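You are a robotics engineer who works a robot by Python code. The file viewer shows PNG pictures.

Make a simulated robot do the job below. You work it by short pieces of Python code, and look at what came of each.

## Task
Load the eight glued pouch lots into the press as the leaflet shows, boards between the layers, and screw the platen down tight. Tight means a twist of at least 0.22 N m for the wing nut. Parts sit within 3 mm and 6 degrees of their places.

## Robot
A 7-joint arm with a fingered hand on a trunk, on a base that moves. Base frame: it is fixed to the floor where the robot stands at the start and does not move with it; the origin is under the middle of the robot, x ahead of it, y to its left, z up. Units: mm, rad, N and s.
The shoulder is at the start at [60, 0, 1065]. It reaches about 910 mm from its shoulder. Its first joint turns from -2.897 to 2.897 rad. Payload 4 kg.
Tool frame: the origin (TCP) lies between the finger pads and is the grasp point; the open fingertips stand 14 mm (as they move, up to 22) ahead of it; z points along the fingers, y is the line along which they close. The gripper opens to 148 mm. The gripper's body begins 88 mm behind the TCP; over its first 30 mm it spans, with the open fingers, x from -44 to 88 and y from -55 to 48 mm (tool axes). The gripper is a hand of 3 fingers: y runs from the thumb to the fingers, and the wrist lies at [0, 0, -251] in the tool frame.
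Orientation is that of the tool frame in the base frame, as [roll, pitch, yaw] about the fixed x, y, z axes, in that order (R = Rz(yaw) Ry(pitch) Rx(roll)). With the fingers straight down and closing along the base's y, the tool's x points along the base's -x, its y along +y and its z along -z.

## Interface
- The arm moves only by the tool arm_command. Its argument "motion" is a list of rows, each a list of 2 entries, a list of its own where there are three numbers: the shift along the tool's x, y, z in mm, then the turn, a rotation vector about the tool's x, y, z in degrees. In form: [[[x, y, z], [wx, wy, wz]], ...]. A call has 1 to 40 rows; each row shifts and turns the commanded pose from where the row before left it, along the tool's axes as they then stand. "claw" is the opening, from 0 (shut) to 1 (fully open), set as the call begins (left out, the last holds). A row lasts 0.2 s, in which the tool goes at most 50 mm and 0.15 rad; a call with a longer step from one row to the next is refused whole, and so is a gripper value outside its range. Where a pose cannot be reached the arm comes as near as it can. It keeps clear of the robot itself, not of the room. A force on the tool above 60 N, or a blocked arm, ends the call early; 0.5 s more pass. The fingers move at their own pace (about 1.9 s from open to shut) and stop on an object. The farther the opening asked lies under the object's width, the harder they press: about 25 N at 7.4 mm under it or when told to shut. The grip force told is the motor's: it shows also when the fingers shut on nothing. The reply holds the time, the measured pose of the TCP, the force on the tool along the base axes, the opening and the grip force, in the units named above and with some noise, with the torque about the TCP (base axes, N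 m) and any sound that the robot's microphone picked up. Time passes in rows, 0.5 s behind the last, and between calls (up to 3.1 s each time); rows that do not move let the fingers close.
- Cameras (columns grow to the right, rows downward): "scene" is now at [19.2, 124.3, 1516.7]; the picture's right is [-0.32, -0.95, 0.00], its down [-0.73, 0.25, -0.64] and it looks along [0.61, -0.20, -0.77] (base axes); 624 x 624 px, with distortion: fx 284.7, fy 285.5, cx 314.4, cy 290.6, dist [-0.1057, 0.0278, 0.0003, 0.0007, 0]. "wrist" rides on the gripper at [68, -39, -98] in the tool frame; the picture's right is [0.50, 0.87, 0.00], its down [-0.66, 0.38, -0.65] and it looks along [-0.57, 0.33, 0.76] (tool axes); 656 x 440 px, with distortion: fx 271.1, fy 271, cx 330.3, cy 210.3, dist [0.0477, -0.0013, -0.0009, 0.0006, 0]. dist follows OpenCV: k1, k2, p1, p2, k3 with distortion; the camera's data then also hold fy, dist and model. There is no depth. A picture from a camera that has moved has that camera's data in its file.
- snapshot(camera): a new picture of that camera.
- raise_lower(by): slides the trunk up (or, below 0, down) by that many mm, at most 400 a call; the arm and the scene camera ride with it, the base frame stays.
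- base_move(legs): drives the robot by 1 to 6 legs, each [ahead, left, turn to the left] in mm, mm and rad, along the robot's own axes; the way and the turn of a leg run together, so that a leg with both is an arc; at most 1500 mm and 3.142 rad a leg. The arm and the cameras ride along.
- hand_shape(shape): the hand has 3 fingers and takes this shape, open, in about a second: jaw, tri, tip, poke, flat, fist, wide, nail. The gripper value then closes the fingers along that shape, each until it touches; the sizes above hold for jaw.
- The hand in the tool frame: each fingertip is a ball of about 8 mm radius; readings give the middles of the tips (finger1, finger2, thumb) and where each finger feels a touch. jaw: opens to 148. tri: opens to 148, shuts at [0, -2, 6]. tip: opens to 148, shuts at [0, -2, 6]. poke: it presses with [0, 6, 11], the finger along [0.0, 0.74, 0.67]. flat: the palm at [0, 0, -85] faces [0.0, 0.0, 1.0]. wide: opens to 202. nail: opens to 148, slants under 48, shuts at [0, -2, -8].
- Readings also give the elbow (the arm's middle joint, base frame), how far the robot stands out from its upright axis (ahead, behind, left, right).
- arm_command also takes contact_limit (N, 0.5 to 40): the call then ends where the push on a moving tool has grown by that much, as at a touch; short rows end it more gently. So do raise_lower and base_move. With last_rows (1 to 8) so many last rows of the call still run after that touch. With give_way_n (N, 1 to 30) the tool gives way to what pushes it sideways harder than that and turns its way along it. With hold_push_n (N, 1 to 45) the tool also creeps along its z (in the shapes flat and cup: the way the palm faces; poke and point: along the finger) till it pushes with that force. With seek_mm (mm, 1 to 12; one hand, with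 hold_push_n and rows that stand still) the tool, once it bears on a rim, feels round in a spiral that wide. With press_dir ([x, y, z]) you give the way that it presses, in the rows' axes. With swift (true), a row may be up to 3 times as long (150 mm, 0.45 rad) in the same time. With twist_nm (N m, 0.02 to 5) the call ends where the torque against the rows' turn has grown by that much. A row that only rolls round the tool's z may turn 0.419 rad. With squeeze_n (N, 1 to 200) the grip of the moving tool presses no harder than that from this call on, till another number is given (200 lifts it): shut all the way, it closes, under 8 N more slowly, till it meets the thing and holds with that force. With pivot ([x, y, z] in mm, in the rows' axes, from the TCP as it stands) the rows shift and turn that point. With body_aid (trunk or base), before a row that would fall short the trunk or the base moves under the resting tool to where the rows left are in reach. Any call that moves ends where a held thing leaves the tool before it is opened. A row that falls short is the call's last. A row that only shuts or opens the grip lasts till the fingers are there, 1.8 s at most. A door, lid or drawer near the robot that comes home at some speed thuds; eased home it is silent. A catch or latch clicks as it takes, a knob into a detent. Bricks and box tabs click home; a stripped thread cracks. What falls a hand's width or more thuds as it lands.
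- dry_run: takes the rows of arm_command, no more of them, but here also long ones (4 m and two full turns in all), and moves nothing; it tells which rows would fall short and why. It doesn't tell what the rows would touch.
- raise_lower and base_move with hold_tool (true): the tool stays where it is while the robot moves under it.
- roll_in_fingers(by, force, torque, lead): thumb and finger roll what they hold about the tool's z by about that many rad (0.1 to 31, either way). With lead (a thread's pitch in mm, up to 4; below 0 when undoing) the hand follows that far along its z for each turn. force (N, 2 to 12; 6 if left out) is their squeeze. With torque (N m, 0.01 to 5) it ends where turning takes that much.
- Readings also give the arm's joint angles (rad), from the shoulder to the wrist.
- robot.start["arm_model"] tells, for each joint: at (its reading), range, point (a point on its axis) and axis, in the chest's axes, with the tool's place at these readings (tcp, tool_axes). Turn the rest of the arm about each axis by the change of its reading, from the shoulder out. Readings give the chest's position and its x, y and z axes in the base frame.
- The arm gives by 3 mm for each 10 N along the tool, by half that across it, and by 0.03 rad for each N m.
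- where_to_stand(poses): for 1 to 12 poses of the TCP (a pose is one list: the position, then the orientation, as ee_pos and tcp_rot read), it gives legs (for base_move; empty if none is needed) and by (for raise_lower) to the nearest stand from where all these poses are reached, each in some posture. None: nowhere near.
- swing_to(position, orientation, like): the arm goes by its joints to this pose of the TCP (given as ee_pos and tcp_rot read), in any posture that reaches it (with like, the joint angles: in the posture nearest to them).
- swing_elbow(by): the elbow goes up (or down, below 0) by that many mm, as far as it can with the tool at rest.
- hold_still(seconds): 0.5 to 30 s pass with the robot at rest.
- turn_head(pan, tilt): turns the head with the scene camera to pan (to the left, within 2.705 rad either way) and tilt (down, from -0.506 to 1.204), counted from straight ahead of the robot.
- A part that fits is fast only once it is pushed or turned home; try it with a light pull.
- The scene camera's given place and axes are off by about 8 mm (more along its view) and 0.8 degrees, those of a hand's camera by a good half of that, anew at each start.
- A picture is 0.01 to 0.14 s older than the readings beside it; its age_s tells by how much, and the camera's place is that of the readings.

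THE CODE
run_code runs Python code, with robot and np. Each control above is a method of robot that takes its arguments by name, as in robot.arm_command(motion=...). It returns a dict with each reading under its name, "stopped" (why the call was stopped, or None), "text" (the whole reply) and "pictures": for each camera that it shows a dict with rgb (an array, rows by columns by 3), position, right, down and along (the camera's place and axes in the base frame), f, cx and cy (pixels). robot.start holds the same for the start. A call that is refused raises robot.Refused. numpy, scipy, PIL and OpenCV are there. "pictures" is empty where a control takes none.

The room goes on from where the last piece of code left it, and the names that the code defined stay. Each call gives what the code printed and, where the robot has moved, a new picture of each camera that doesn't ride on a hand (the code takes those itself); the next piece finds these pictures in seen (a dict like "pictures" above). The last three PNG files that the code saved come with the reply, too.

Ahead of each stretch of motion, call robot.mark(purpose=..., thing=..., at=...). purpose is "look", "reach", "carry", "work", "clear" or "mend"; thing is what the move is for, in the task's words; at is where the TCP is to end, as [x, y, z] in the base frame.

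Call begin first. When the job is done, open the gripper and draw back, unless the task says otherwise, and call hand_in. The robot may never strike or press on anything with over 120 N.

Request:
begin()

```text
The code runs in /workdir/runs/start0.
clock: 0.0
ee_pos: [413.1, -165.6, 1027.5]
tcp_rot: [3.141, 0.001, 3.139]
wrist_force: [0.2, -0.1, 0.5]
wrist_torque: [0.02, -0.01, 0.0]
width: 147.9
gripper_force: 0.1
shape: jaw
fingertips: [[70.5, 42.3, 5.9], [-70.9, 40.5, 5.8], [0.1, -82.1, 6.2]]
joint angles: [0.431, 0.148, -0.007, 1.897, 0.002, 1.096, -2.011]
elbow: [137.3, -33.1, 1391.4]
trunk travel left (down, up): [-500.0, 90.0]
robot x, y, heading: [-4.9, -0.3, -0.003]
stands out: [496.0, 285.0, 317.0, 261.0]
chest position: [-0.1, 0.5, 1064.9]
chest axes: [[1.0, 0.0, 0.0], [0.0, 1.0, 0.0], [0.0, 0.0, 1.0]]
head pan, tilt: [-0.325, 0.876]
at 0 s; pictures: scene
```

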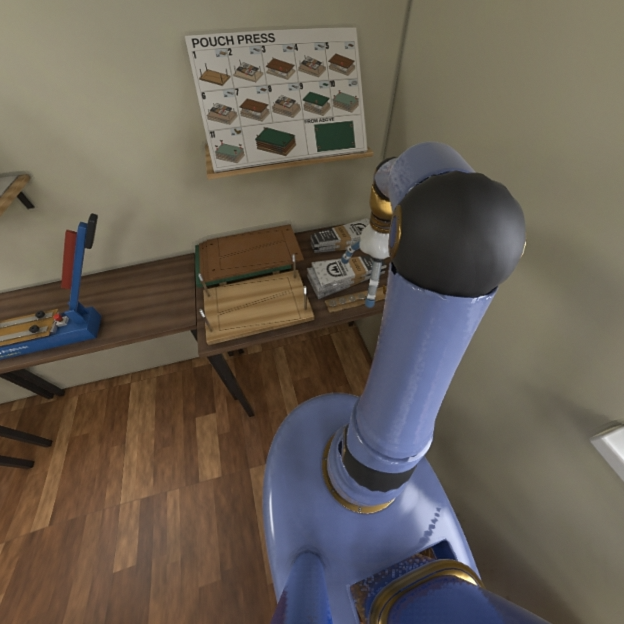

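```python
import numpy as np, cv2, json
from PIL import Image
print(robot.start.keys())
for k,v in robot.start.items():
    if k not in('pictures',): print(k, v)
p=robot.start['pictures']['scene']
print({k:v for k,v in p.items() if k!='rgb'})
im=Image.fromarray(p['rgb'])
im.crop((175,15,385,185)).resize((1260,1020),Image.LANCZOS).save('leaf.png')
im.crop((180,200,400,360)).resize((1320,960),Image.LANCZOS).save('tab.png')
w=robot.snapshot(camera='wrist')
print(w.keys())
pw=w['pictures']['wrist']
print({k:v for k,v in pw.items() if k!='rgb'})
Image.fromarray(pw['rgb']).resize((1312,880),Image.LANCZOS).save('w.png')
```

```text
dict_keys(['stopped', 'text', 'clock', 'ee_pos', 'tcp_rot', 'wrist_force', 'wrist_torque', 'width', 'gripper_force', 'shape', 'fingertips', 'joint angles', 'elbow', 'trunk travel left (down, up)', 'robot x, y, heading', 'stands out', 'chest position', 'chest axes', 'head pan, tilt', 'pictures', 'arm_model'])
stopped None
text clock: 0.0
ee_pos: [413.1, -165.6, 1027.5]
tcp_rot: [3.141, 0.001, 3.139]
wrist_force: [0.2, -0.1, 0.5]
wrist_torque: [0.02, -0.01, 0.0]
width: 147.9
gripper_force: 0.1
shape: jaw
fingertips: [[70.5, 42.3, 5.9], [-70.9, 40.5, 5.8], [0.1, -82.1, 6.2]]
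joint angles: [0.431, 0.148, -0.007, 1.897, 0.002, 1.096, -2.011]
elbow: [137.3, -33.1, 1391.4]
trunk travel left (down, up): [-500.0, 90.0]
robot x, y, heading: [-4.9, -0.3, -0.003]
stands out: [496.0, 285.0, 317.0, 261.0]
chest position: [-0.1, 0.5, 1064.9]
chest axes: [[1.0, 0.0, 0.0], [0.0, 1.0, 0.0], [0.0, 0.0, 1.0]]
head pan, tilt: [-0.325, 0.876]
clock 0.0
ee_pos [413.1, -165.6, 1027.5]
tcp_rot [3.141, 0.001, 3.139]
wrist_force [0.2, -0.1, 0.5]
wrist_torque [0.02, -0.01, 0.0]
width 147.9
gripper_force 0.1
shape jaw
fingertips [[70.5, 42.3, 5.9], [-70.9, 40.5, 5.8], [0.1, -82.1, 6.2]]
joint angles [0.431, 0.148, -0.007, 1.897, 0.002, 1.096, -2.011]
elbow [137.3, -33.1, 1391.4]
trunk travel left (down, up) [-500.0, 90.0]
robot x, y, heading [-4.9, -0.3, -0.003]
stands out [496.0, 285.0, 317.0, 261.0]
chest position [-0.1, 0.5, 1064.9]
chest axes [[1.0, 0.0, 0.0], [0.0, 1.0, 0.0], [0.0, 0.0, 1.0]]
head pan, tilt [-0.325, 0.876]
arm_model {'at': [0.43092, 0.148, -0.00785, 1.8977, 0.00157, 1.09589, -2.01044], 'range': [[-2.86234, 2.86234], [-1.46608, 2.05949], [-2.56563, 2.56563], [0.03491, 2.56563], [-2.86234, 2.86234], [-2.00713, 2.00713], [-3.00197, 3.00197]], 'point': [[60.0, 0.0, -161.7], [60.0, 0.0, 0.2], [73.5, -6.3, 100.1], [137.7, -36.1, 327.7], [236.2, -82.3, 312.9], [413.2, -165.5, 212.3], [413.2, -165.5, 142.3]], 'axis': [[0.0, 0.0, -1.0], [0.4178, 0.9086, 0.0], [0.134, -0.0616, 0.9891], [0.4247, 0.9053, -0.0011], [0.8049, -0.3782, -0.4572], [0.4254, 0.905, 0.0002], [0.0002, 0.0002, -1.0]], 'slides': [False, False, False, False, False, False, False], 'tcp': [413.2, -165.5, -38.3], 'tool_axes': [[-1.0, -0.0003, -0.0002], [-0.0003, 1.0, 0.0002], [0.0002, 0.0002, -1.0]]}
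{'position': array([  19.2,  124.3, 1516.7]), 'right': array([-0.3193, -0.9476,  0.    ]), 'down': array([-0.7285,  0.2455, -0.6396]), 'along': array([ 0.6061, -0.2043, -0.7687]), 'f': 284.7, 'cx': 314.4, 'cy': 290.6, 'fy': 285.5, 'dist': array([-0.1057,  0.0278,  0.0003,  0.0007,  0.    ]), 'model': 'radial', 'age_s': 0.023}
dict_keys(['stopped', 'text', 'taken', 'pictures'])
{'position': array([ 345. , -203.7, 1124.4]), 'right': array([-5.008e-01,  8.656e-01, -4.000e-04]), 'down': array([0.655 , 0.3793, 0.6535]), 'along': array([ 0.5658,  0.3271, -0.7568]), 'f': 271.1, 'cx': 330.3, 'cy': 210.3, 'fy': 271.0, 'dist': array([ 0.0477, -0.0013, -0.0009,  0.0006,  0.    ]), 'model': 'radial', 'age_s': 0.044}
at 0 s; pictures: leaf.png, tab.png, w.png
```

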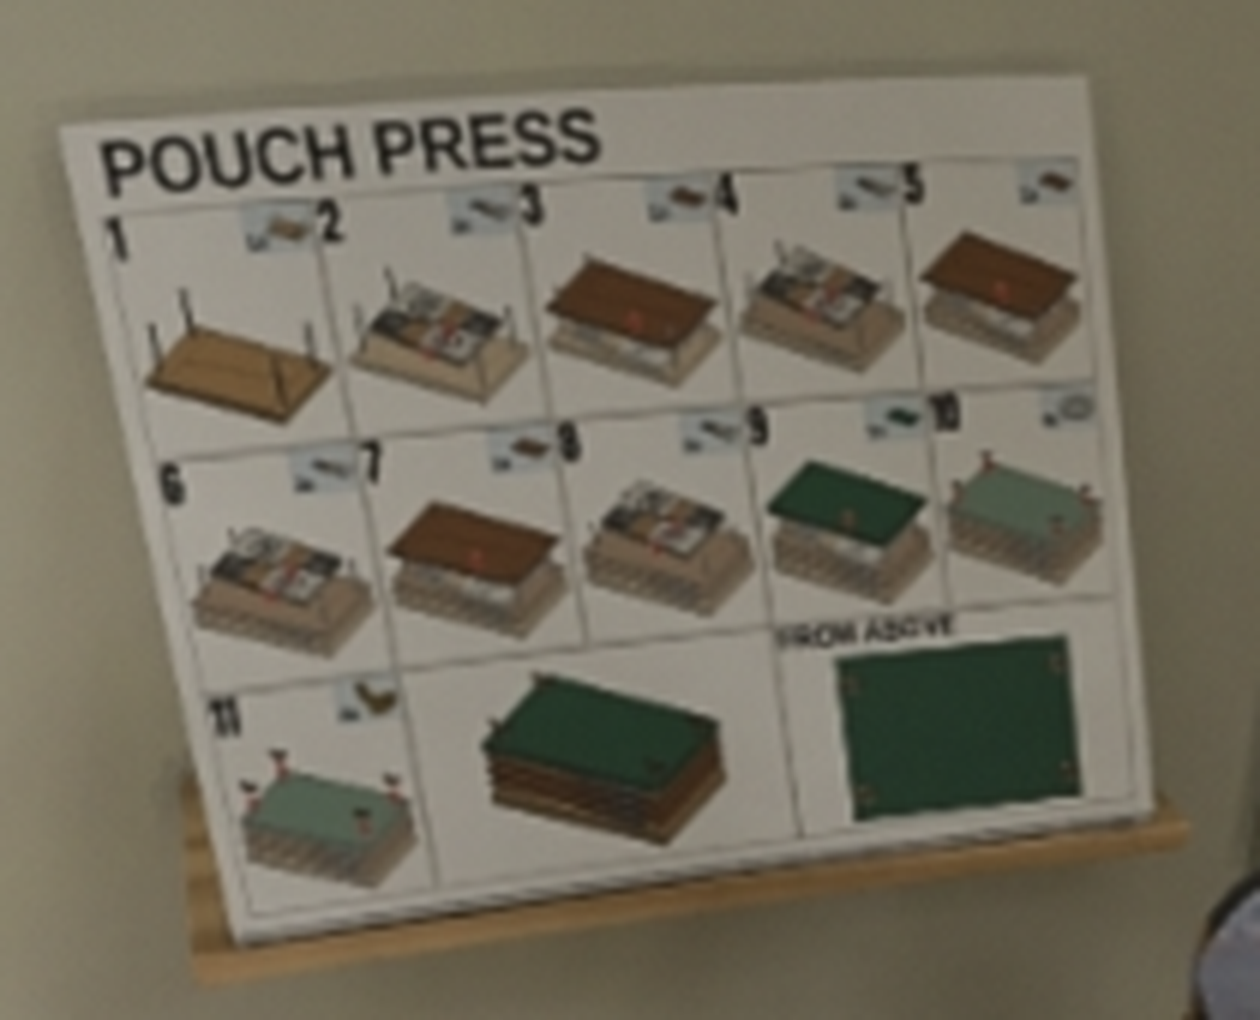

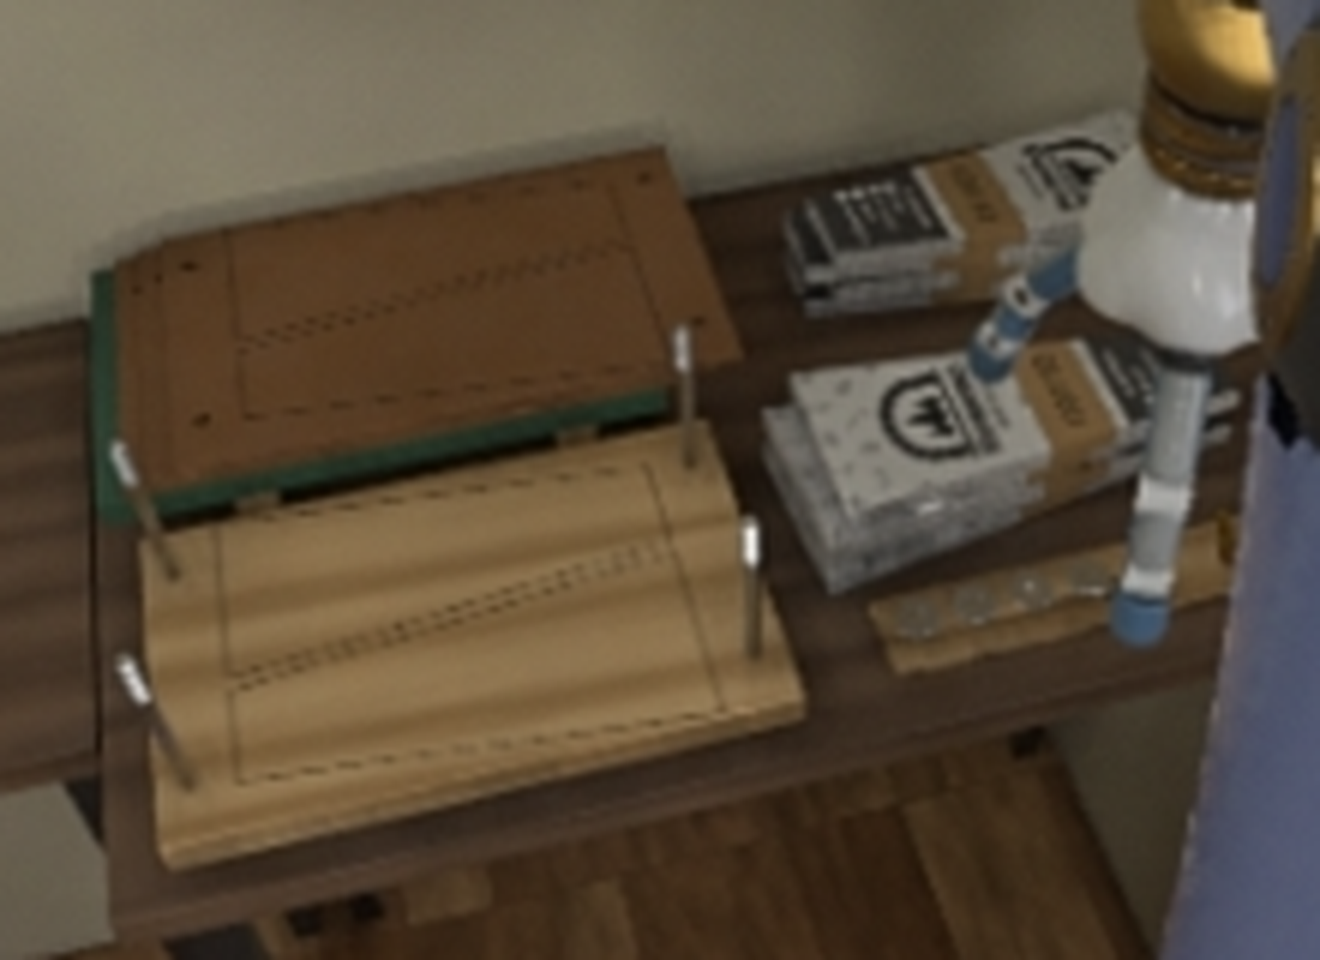

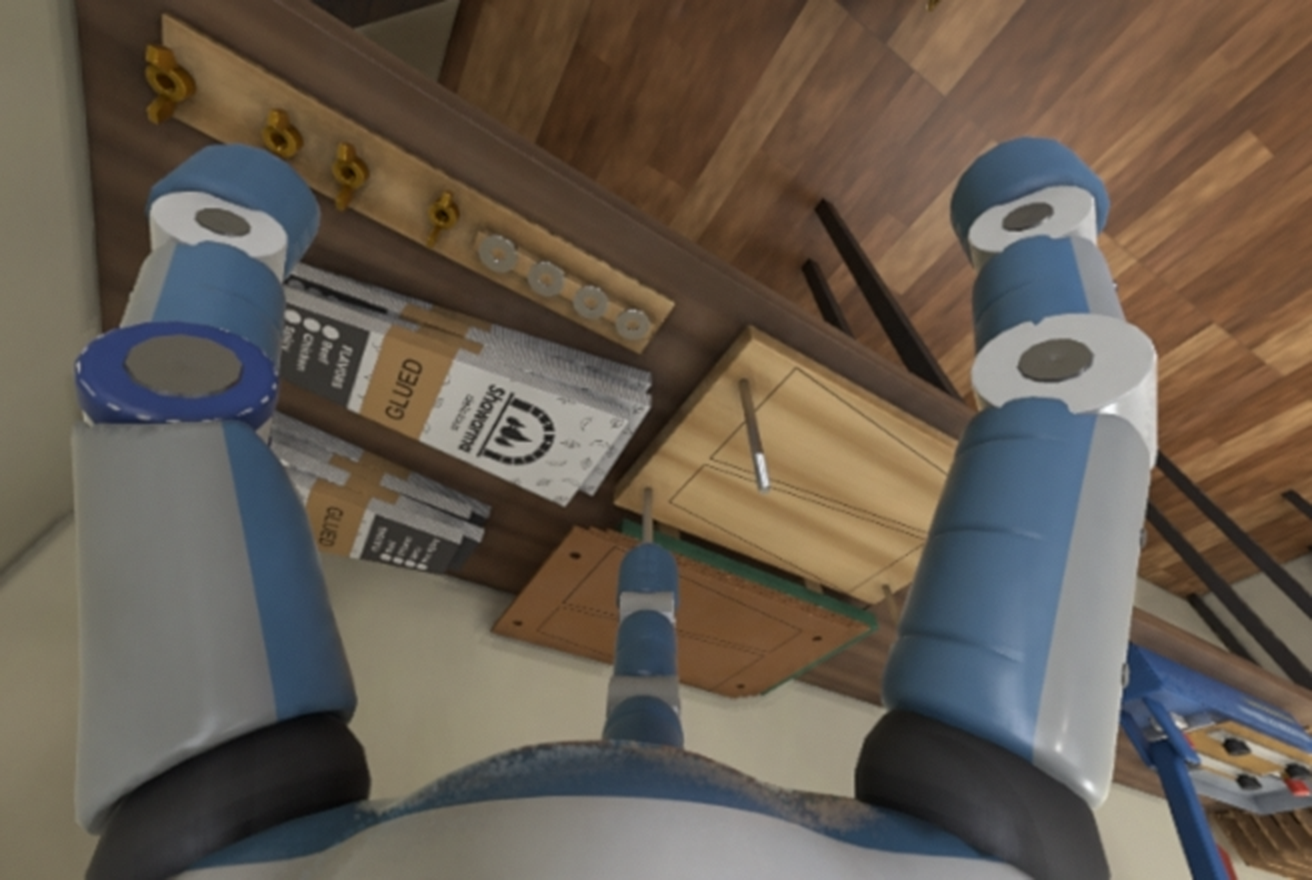

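```python
from scipy.spatial.transform import Rotation as Rot
def snap(cam,n=1):
    acc=None
    for i in range(n):
        p=robot.snapshot(camera=cam)['pictures'][cam]
        acc=p['rgb'].astype(float) if acc is None else acc+p['rgb']
    p=dict(p); p['rgb']=np.clip(acc/n+0.5,0,255).astype(np.uint8); p['f32']=(acc/n).astype(np.float32)
    return p
def Kof(p): return np.array([[p['f'],0,p['cx']],[0,p['fy'],p['cy']],[0,0,1.]])
def Rc(p):
    M=np.array([p['right'],p['down'],p['along']],float).T
    U,_,Vt=np.linalg.svd(M); return U@Vt
def ray(p,uv):
    uv=np.array(uv,float).reshape(-1,1,2)
    n=cv2.undistortPointsIter(uv,Kof(p),np.array(p['dist'],float),None,None,(3,50,1e-9)).reshape(-1,2)
    d=np.c_[n,np.ones(len(n))]@Rc(p).T
    return d/np.linalg.norm(d,axis=1)[:,None]
def proj(p,X):
    X=np.array(X,float).reshape(-1,3)
    Y=(X-p['position'])@Rc(p)
    return cv2.projectPoints(Y,np.zeros(3),np.zeros(3),Kof(p),np.array(p['dist'],float))[0].reshape(-1,2)
def onz(p,uv,z):
    d=ray(p,uv); t=(z-p['position'][2])/d[:,2]
    return p['position']+d*t[:,None]
def tri(obs):
    A=np.zeros((3,3));b=np.zeros(3)
    for p,uv in obs:
        d=ray(p,uv)[0];M=np.eye(3)-np.outer(d,d);A+=M;b+=M@p['position']
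    X=np.linalg.solve(A,b)
    return X,[np.round(proj(p,X)[0]-uv,1) for p,uv in obs]
def crop(p,box,s,name,grid=0,gam=1.0):
    a=p['rgb'] if isinstance(p,dict) else p
    x0,y0,x1,y1=box
    c=cv2.resize(a[y0:y1,x0:x1],None,fx=s,fy=s,interpolation=cv2.INTER_CUBIC)
    if gam!=1: c=(255*(c/255.)**gam).astype(np.uint8)
    c=np.ascontiguousarray(c)
    if grid:
        for x in range((x0//grid+1)*grid,x1,grid):
            X=int((x-x0+.5)*s); cv2.line(c,(X,0),(X,8),(255,255,0),1); cv2.putText(c,str(x),(X-12,20),0,.4,(255,255,0),1)
        for y in range((y0//grid+1)*grid,y1,grid):
            Y=int((y-y0+.5)*s); cv2.line(c,(0,Y),(8,Y),(255,255,0),1); cv2.putText(c,str(y),(10,Y+4),0,.4,(255,255,0),1)
    if name: Image.fromarray(c).save(name)
    return c
np.set_printoptions(precision=2,suppress=True,linewidth=150)
S0=snap('scene',12); W0=snap('wrist',8)
crop(S0,(185,25,375,175),7,'leaf.png',gam=.8)
crop(S0,(185,205,395,355),6,'tab.png',10,gam=.8)
crop(W0,(50,0,480,360),3,'w.png',20)
def s(x,y): return (180+x/6-.42,200+y/6-.42)
def w(x,y): return (x/2-.25,y/2-.25)
for n,a,b in [('rod FR top',s(751,520),w(765,488)),('rod FR bot',s(753,657),w(744,381)),('base FR',s(804,697),w(752,327)),('base BR',s(706,421),w(615,500)),('board BR',s(664,148),w(493,630)),('washer1',s(919,615),w(633,325)),('washer3',s(1031,590),w(546,279)),('lot corner',s(790,375),w(566,505)),('hole BR',s(645,177),w(517,623))]:
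    print(n,*tri([(S0,a),(W0,b)]))
```

```text
rod FR top [533.36 -19.84 894.22] [array([0.1, 0.2]), array([-0.2,  0.5])]
rod FR bot [535.04 -18.8  780.32] [array([0.2, 0.4]), array([-0.3,  0.9])]
base FR [498.93 -38.18 776.58] [array([1.1, 1.7]), array([-0.9,  4.2])]
base BR [709.94 -43.71 781.51] [array([0. , 0.1]), array([-0.1,  0.1])]
board BR [925.66 -79.79 819.67] [array([ 0.1, -0.2]), array([ 0.3, -0.3])]
washer1 [ 539.87 -115.82  770.32] [array([0.2, 0.4]), array([-0.2,  1.1])]
washer3 [ 543.28 -185.41  760.38] [array([0.2, 0.4]), array([-0.1,  1.1])]
lot corner [699.71 -93.34 815.13] [array([-0. , -0.2]), array([ 0.2, -0.4])]
hole BR [904.3  -60.82 816.52] [array([ 0.1, -0.3]), array([ 0.4, -0.4])]
at 0 s; pictures: leaf.png, tab.png, w.png
```

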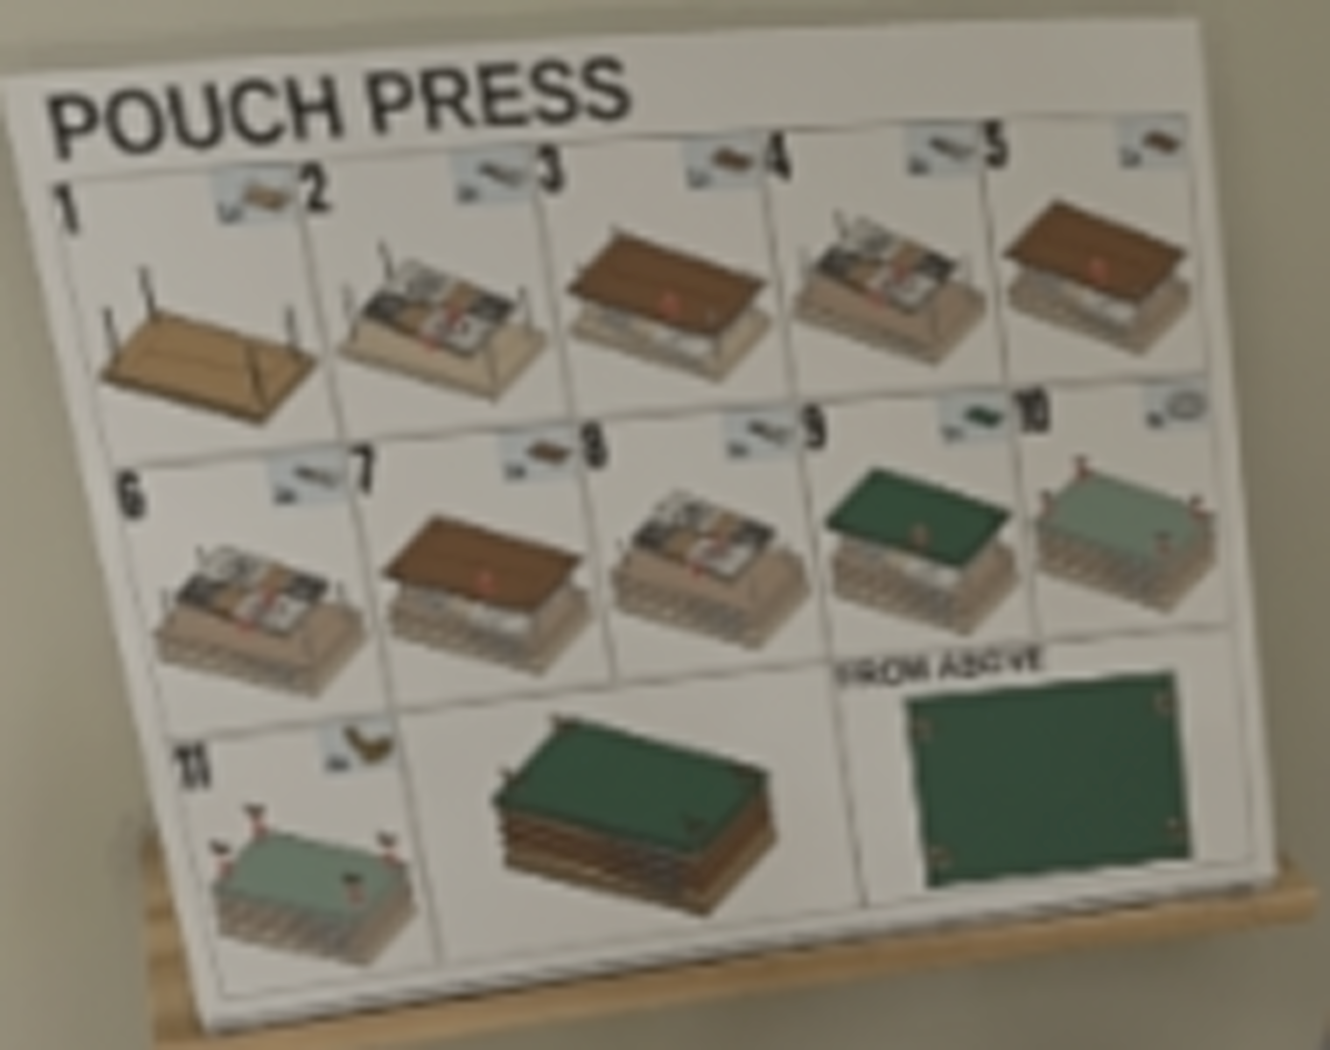

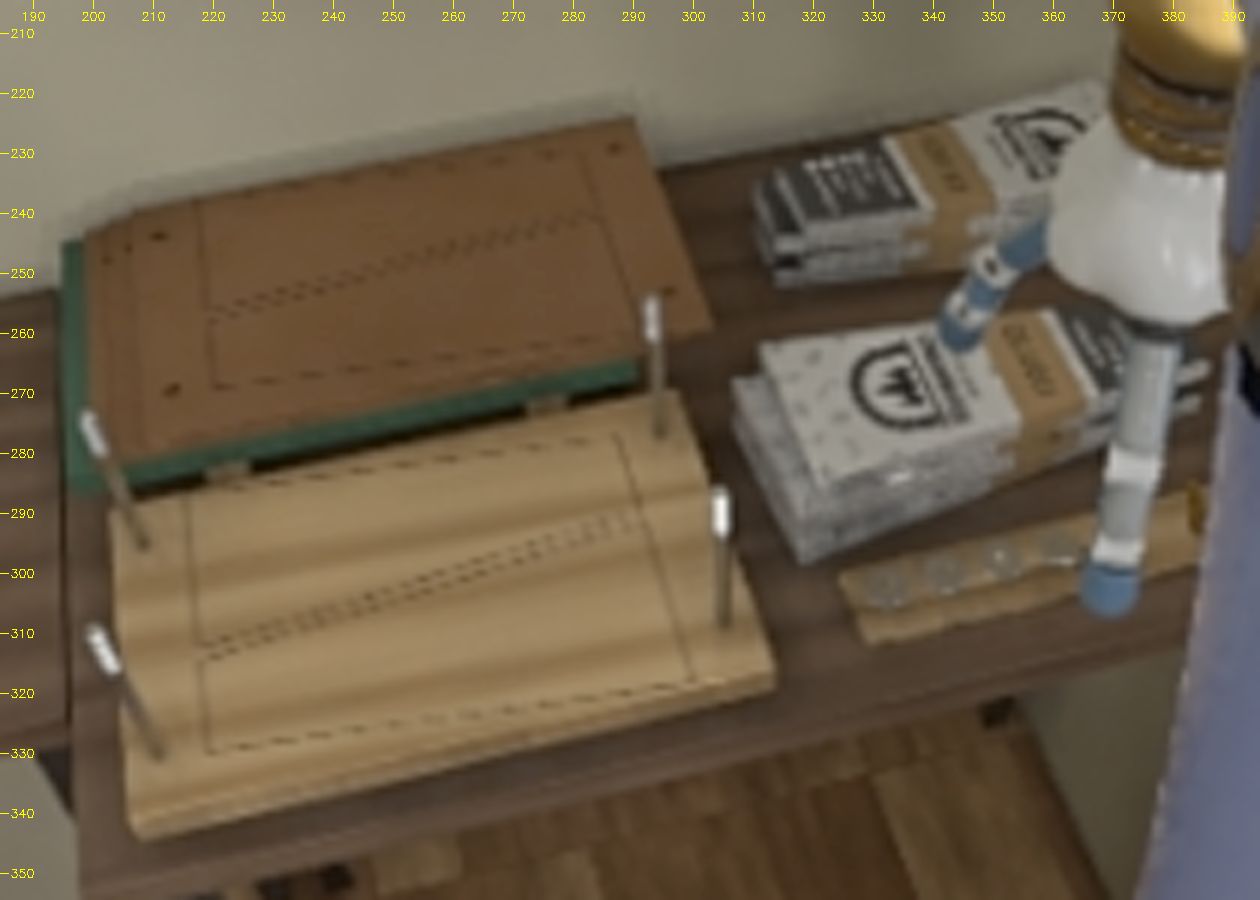

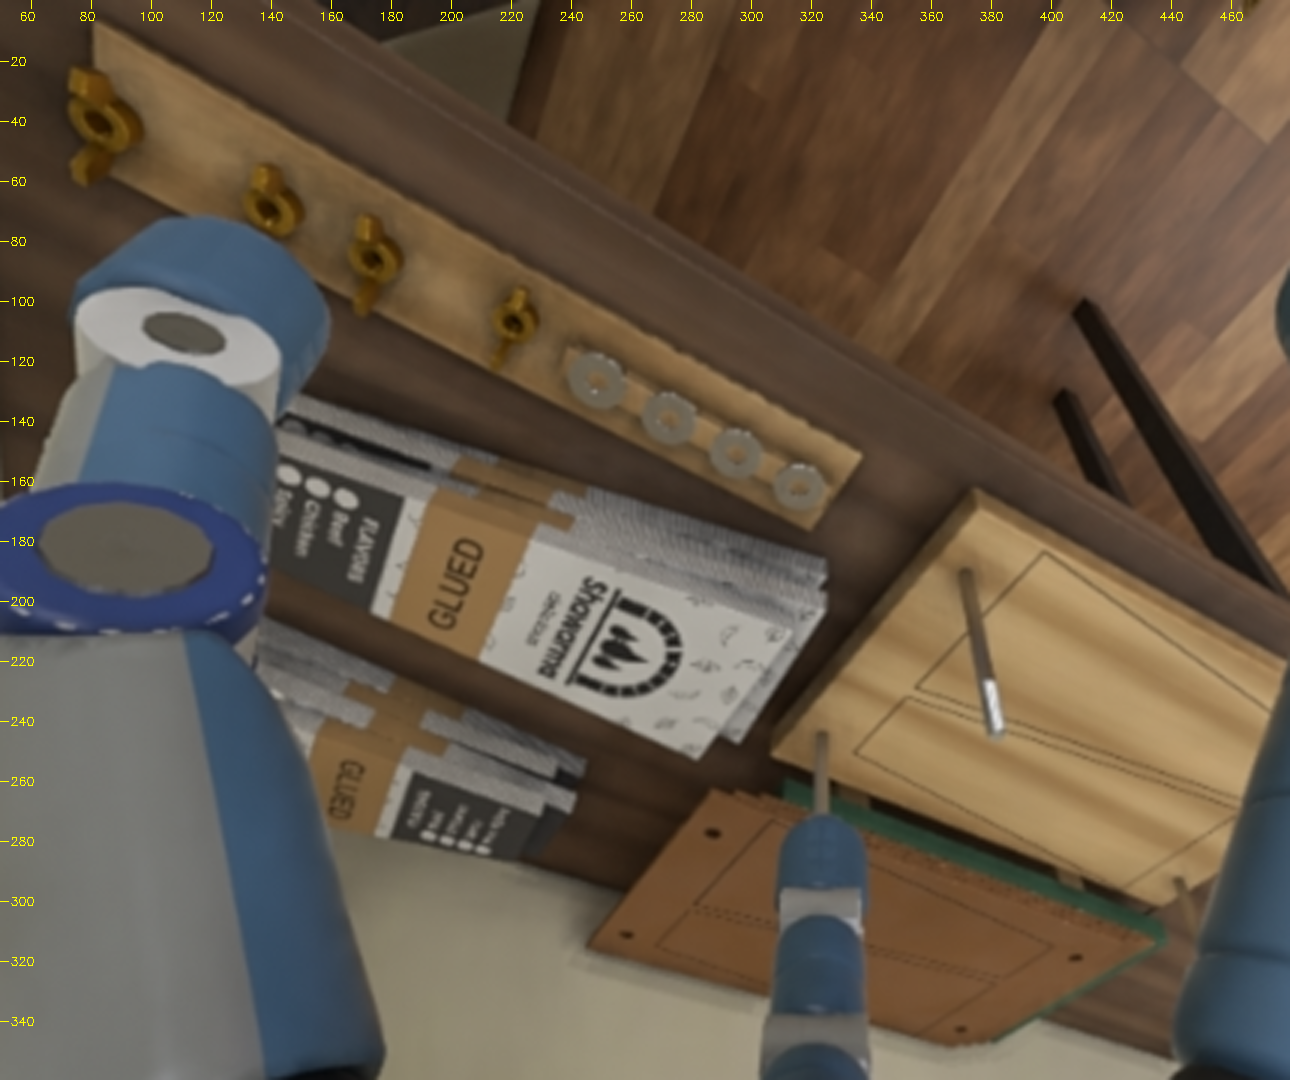

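```python
def ortho(p,z,xr,yr,s,name=None,grid=20,gam=.8):
    # picture: up = +x, right = -y
    xs=np.arange(xr[1],xr[0],-1/s); ys=np.arange(yr[1],yr[0],-1/s)
    Y,X=np.meshgrid(ys,xs)
    P=np.c_[X.ravel(),Y.ravel(),np.full(X.size,z)]
    C=(P-p['position'])@Rc(p)
    x=C[:,0]/C[:,2];y=C[:,1]/C[:,2];r2=x*x+y*y;k1,k2,p1,p2,k3=p['dist']
    f=1+k1*r2+k2*r2*r2
    u=(x*f+2*p1*x*y+p2*(r2+2*x*x))*p['f']+p['cx']; v=(y*f+p1*(r2+2*y*y)+2*p2*x*y)*p['fy']+p['cy']
    bad=(C[:,2]<=0)|(r2>4); u[bad]=-9;v[bad]=-9
    o=cv2.remap(p['rgb'],u.reshape(X.shape).astype(np.float32),v.reshape(X.shape).astype(np.float32),cv2.INTER_CUBIC)
    o=(255*(o/255.)**gam).astype(np.uint8)
    if grid:
        for x in range(int(np.ceil(xr[0]/grid))*grid,int(xr[1])+1,grid):
            r=int(round((xr[1]-x)*s)); cv2.line(o,(0,r),(8,r),(255,255,0),1); cv2.putText(o,str(x),(10,r+4),0,.38,(255,255,0),1)
            for y in range(int(np.ceil(yr[0]/grid))*grid,int(yr[1])+1,grid):
                c=int(round((yr[1]-y)*s)); cv2.circle(o,(c,r),1,(0,255,255),-1)
        for i,y in enumerate(range(int(np.ceil(yr[0]/grid))*grid,int(yr[1])+1,grid)):
            c=int(round((yr[1]-y)*s)); cv2.line(o,(c,0),(c,8),(255,255,0),1); cv2.putText(o,str(y),(c-14,20+12*(i%2)),0,.38,(255,255,0),1)
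    if name: Image.fromarray(o).save(name)
    return o
ortho(S0,780,(440,1000),(-440,340),1.7,'a.png')
ortho(S0,817,(440,1000),(-440,340),1.7,'b.png')
ortho(W0,780,(440,1000),(-440,340),1.7,'c.png')
print(robot.where_to_stand(poses=[[830,-230,810,3.141,0,1.57],[600,120,790,3.141,0,1.57],[540,-300,780,3.141,0,1.57]]))
```

```text
{'stopped': None, 'text': 'legs: [[225.0, -150.0, 0.0]]\nby: 0.0', 'legs': [[225.0, -150.0, 0.0]], 'by': 0.0, 'pictures': {}}
at 0 s; pictures: scene, a.png, b.png, c.png
```

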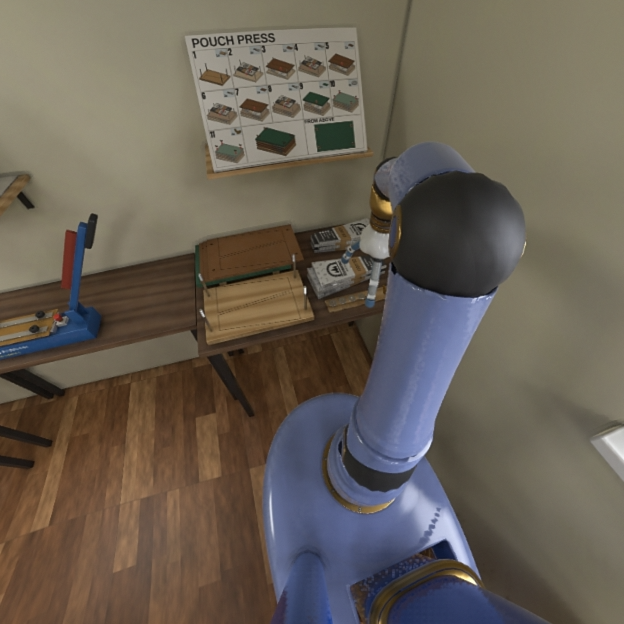

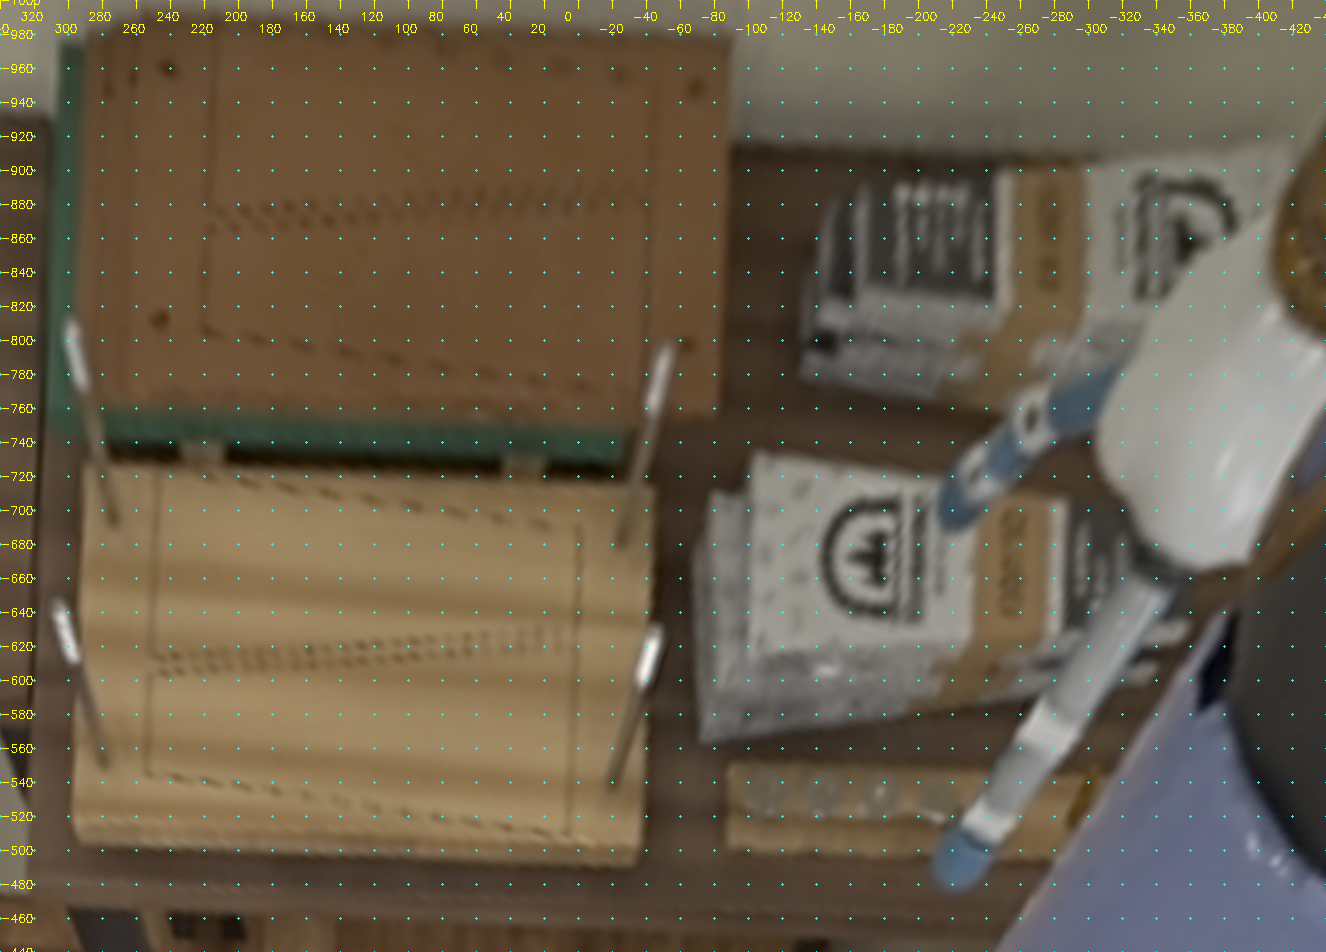

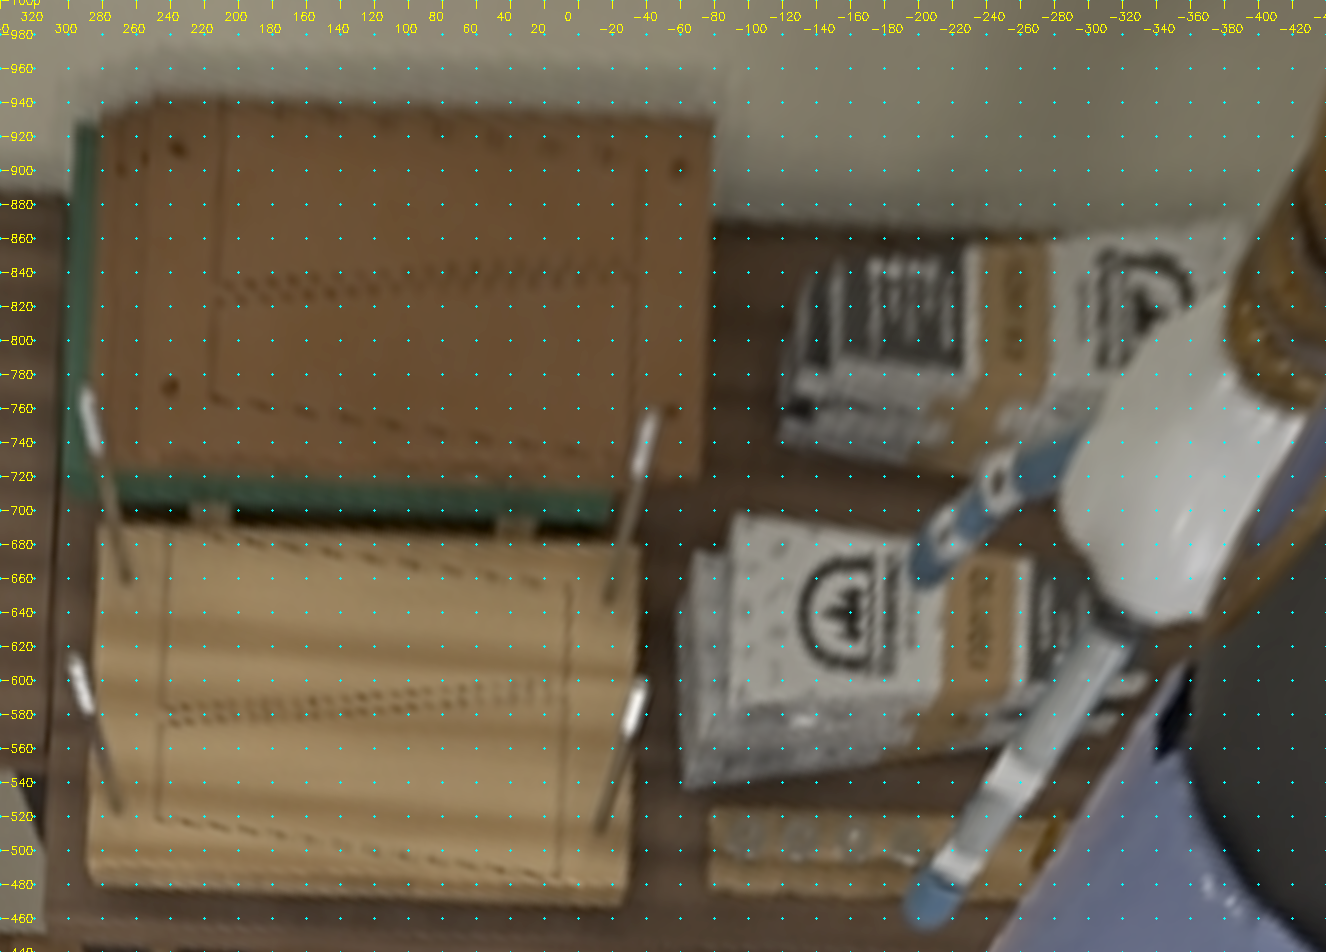

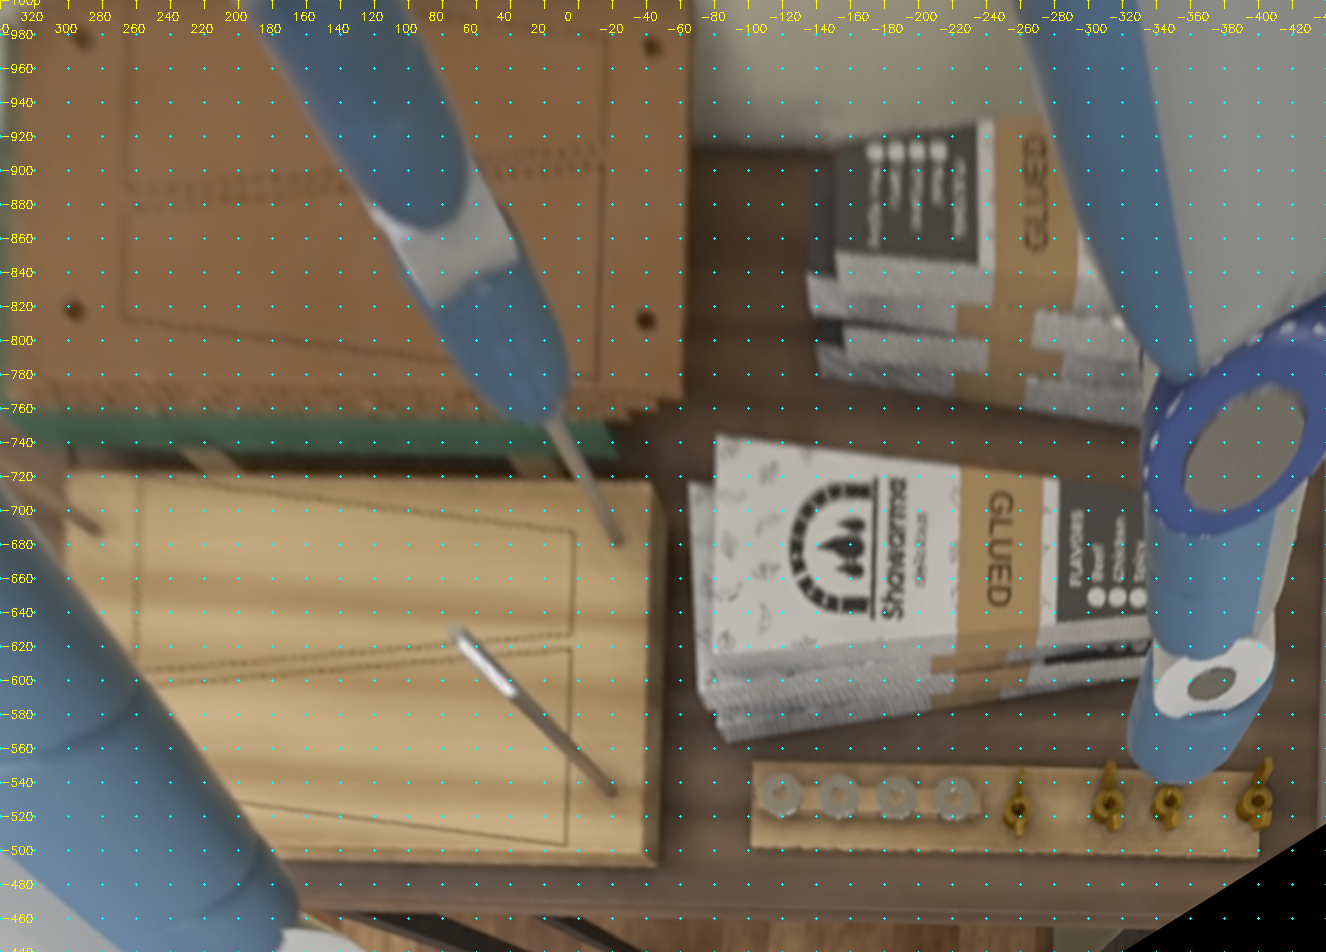

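```python
crop(S0,(0,190,420,500),3,'a.png',20,gam=.7)
crop(S0,(330,150,420,330),6,'b.png',10,gam=.8)
for n,uv,z in [('legfoot',(251,415),0),('leg2',(62,393),0),('leg3',(50,443),0),('leg4',(32,464),0),('sealer',(101,322),760),('sealer',(92,340),760),('tbl FL',(199,353),760),('tbl BL',(194,253),760)]:
    print(n,onz(S0,[uv],z)[0])
print(onz(W0,[w(820,203),w(808,262),w(1195,598),w(1290,495)],0))
print(onz(W0,[w(78,0),w(102,325),w(300,0)],760))
print(onz(W0,[w(1130,645),w(1122,720)],770))
```

```text
legfoot [527.83 299.78   0.  ]
leg2 [ 957.8  1328.64   -0.  ]
leg3 [ 687.64 1333.68    0.  ]
leg4 [ 609.74 1397.15    0.  ]
sealer [715.03 643.59 760.  ]
sealer [649.16 663.59 760.  ]
tbl FL [497.06 326.6  760.  ]
tbl BL [952.77 315.25 760.  ]
[[ 522.81  268.38    0.  ]
 [ 630.75  329.55    0.  ]
 [ 954.44 2358.97    0.  ]
 [ 515.4  2012.74    0.  ]]
[[ 521.22 -446.09  760.  ]
 [ 744.19 -452.17  760.  ]
 [ 462.03 -352.35  760.  ]]
[[637.49 650.03 770.  ]
 [779.91 857.82 770.  ]]
at 0 s; pictures: a.png, b.png
```

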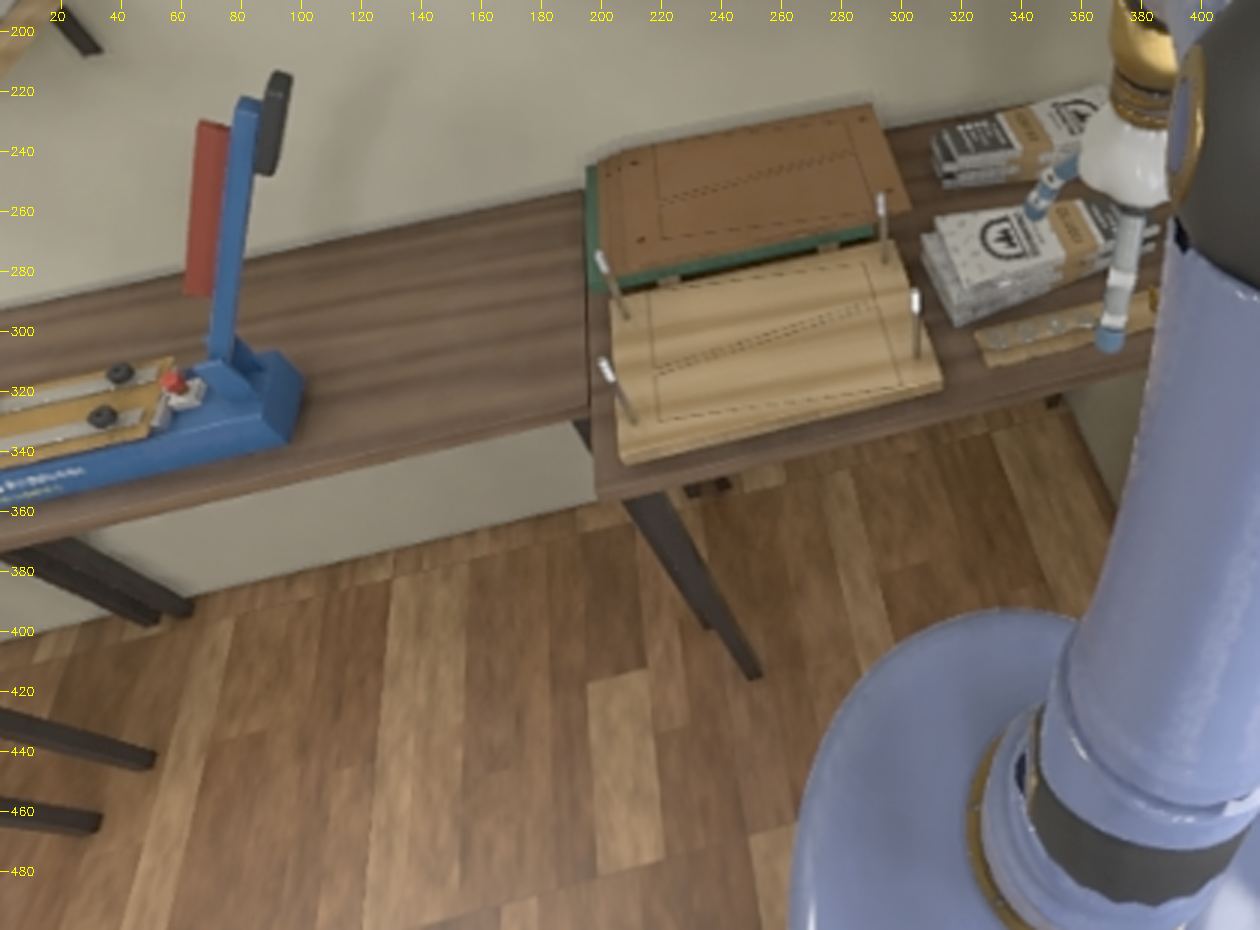

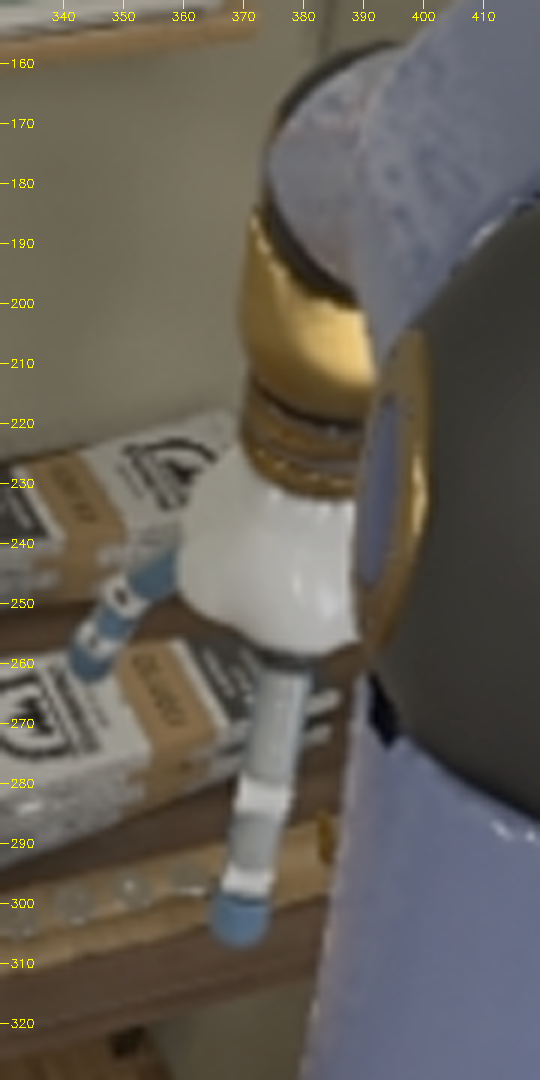

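```python
LOG=[]
def Rof(rpy): return Rot.from_euler('xyz',rpy).as_matrix()
ST={'r':robot.start}
def upd(r,show=True):
    ST['r']=r; LOG.append({k:v for k,v in r.items() if k!='pictures'})
    if show:
        print('pos',np.array(r['ee_pos']),'rpy',np.round(r['tcp_rot'],3).tolist(),'F',r['wrist_force'],'T',r['wrist_torque'],'w',r['width'],'g',r['gripper_force'],'stop',r['stopped'])
    return r
def pose(): return np.array(ST['r']['ee_pos'],float),Rof(ST['r']['tcp_rot'])
PICS={}
def look(name,cam='wrist',n=4):
    p=snap(cam,n); p['tcp'],p['R']=pose(); p['cam']=cam; p['tips']=ST['r'].get('fingertips'); PICS[name]=p; return p
S0['tcp'],S0['R']=pose();W0['tcp'],W0['R']=pose();S0['cam']='scene';W0['cam']='wrist';W0['tips']=robot.start['fingertips'];PICS['S0']=S0;PICS['W0']=W0
robot.mark(purpose='reach',thing='pouch lots',at=[618,-166,1027])
r=upd(robot.base_move(legs=[[205,0,0]]));print(r['text'])
S1=look('S1','scene',8);W1=look('W1',n=6)
print(S1['position'],W1['position'])
crop(W1,(0,0,656,440),2,'w.png',20)
crop(S1,(150,240,420,440),5,'a.png',10,gam=.8)
```

```text
pos [ 623.2 -165.8 1025.8] rpy [3.141, -0.001, 3.139] F [-0.4, -0.8, -0.3] T [0.02, 0.03, 0.01] w 147.9 g 0.1 stop None
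clock: 1.9
ee_pos: [623.2, -165.8, 1025.8]
tcp_rot: [3.141, -0.001, 3.139]
wrist_force: [-0.4, -0.8, -0.3]
wrist_torque: [0.02, 0.03, 0.01]
width: 147.9
gripper_force: 0.1
shape: jaw
fingertips: [[70.5, 42.3, 5.9], [-70.9, 40.5, 5.8], [0.1, -82.1, 6.2]]
joint angles: [0.431, 0.148, -0.007, 1.897, 0.002, 1.096, -2.011]
elbow: [344.9, -34.8, 1391.5]
trunk travel left (down, up): [-500.0, 90.0]
robot x, y, heading: [211.7, -0.3, 0.003]
stands out: [497.0, 322.0, 317.0, 263.0]
chest position: [209.8, 0.7, 1063.6]
chest axes: [[1.0, 0.0, -0.0014], [0.0, 1.0, 0.0], [0.0014, 0.0, 1.0]]
head pan, tilt: [-0.325, 0.878]
[ 228.4  124.3 1516.6] [ 552.8 -205.6 1122.9]
at 2 s; pictures: scene, w.png, a.png
```

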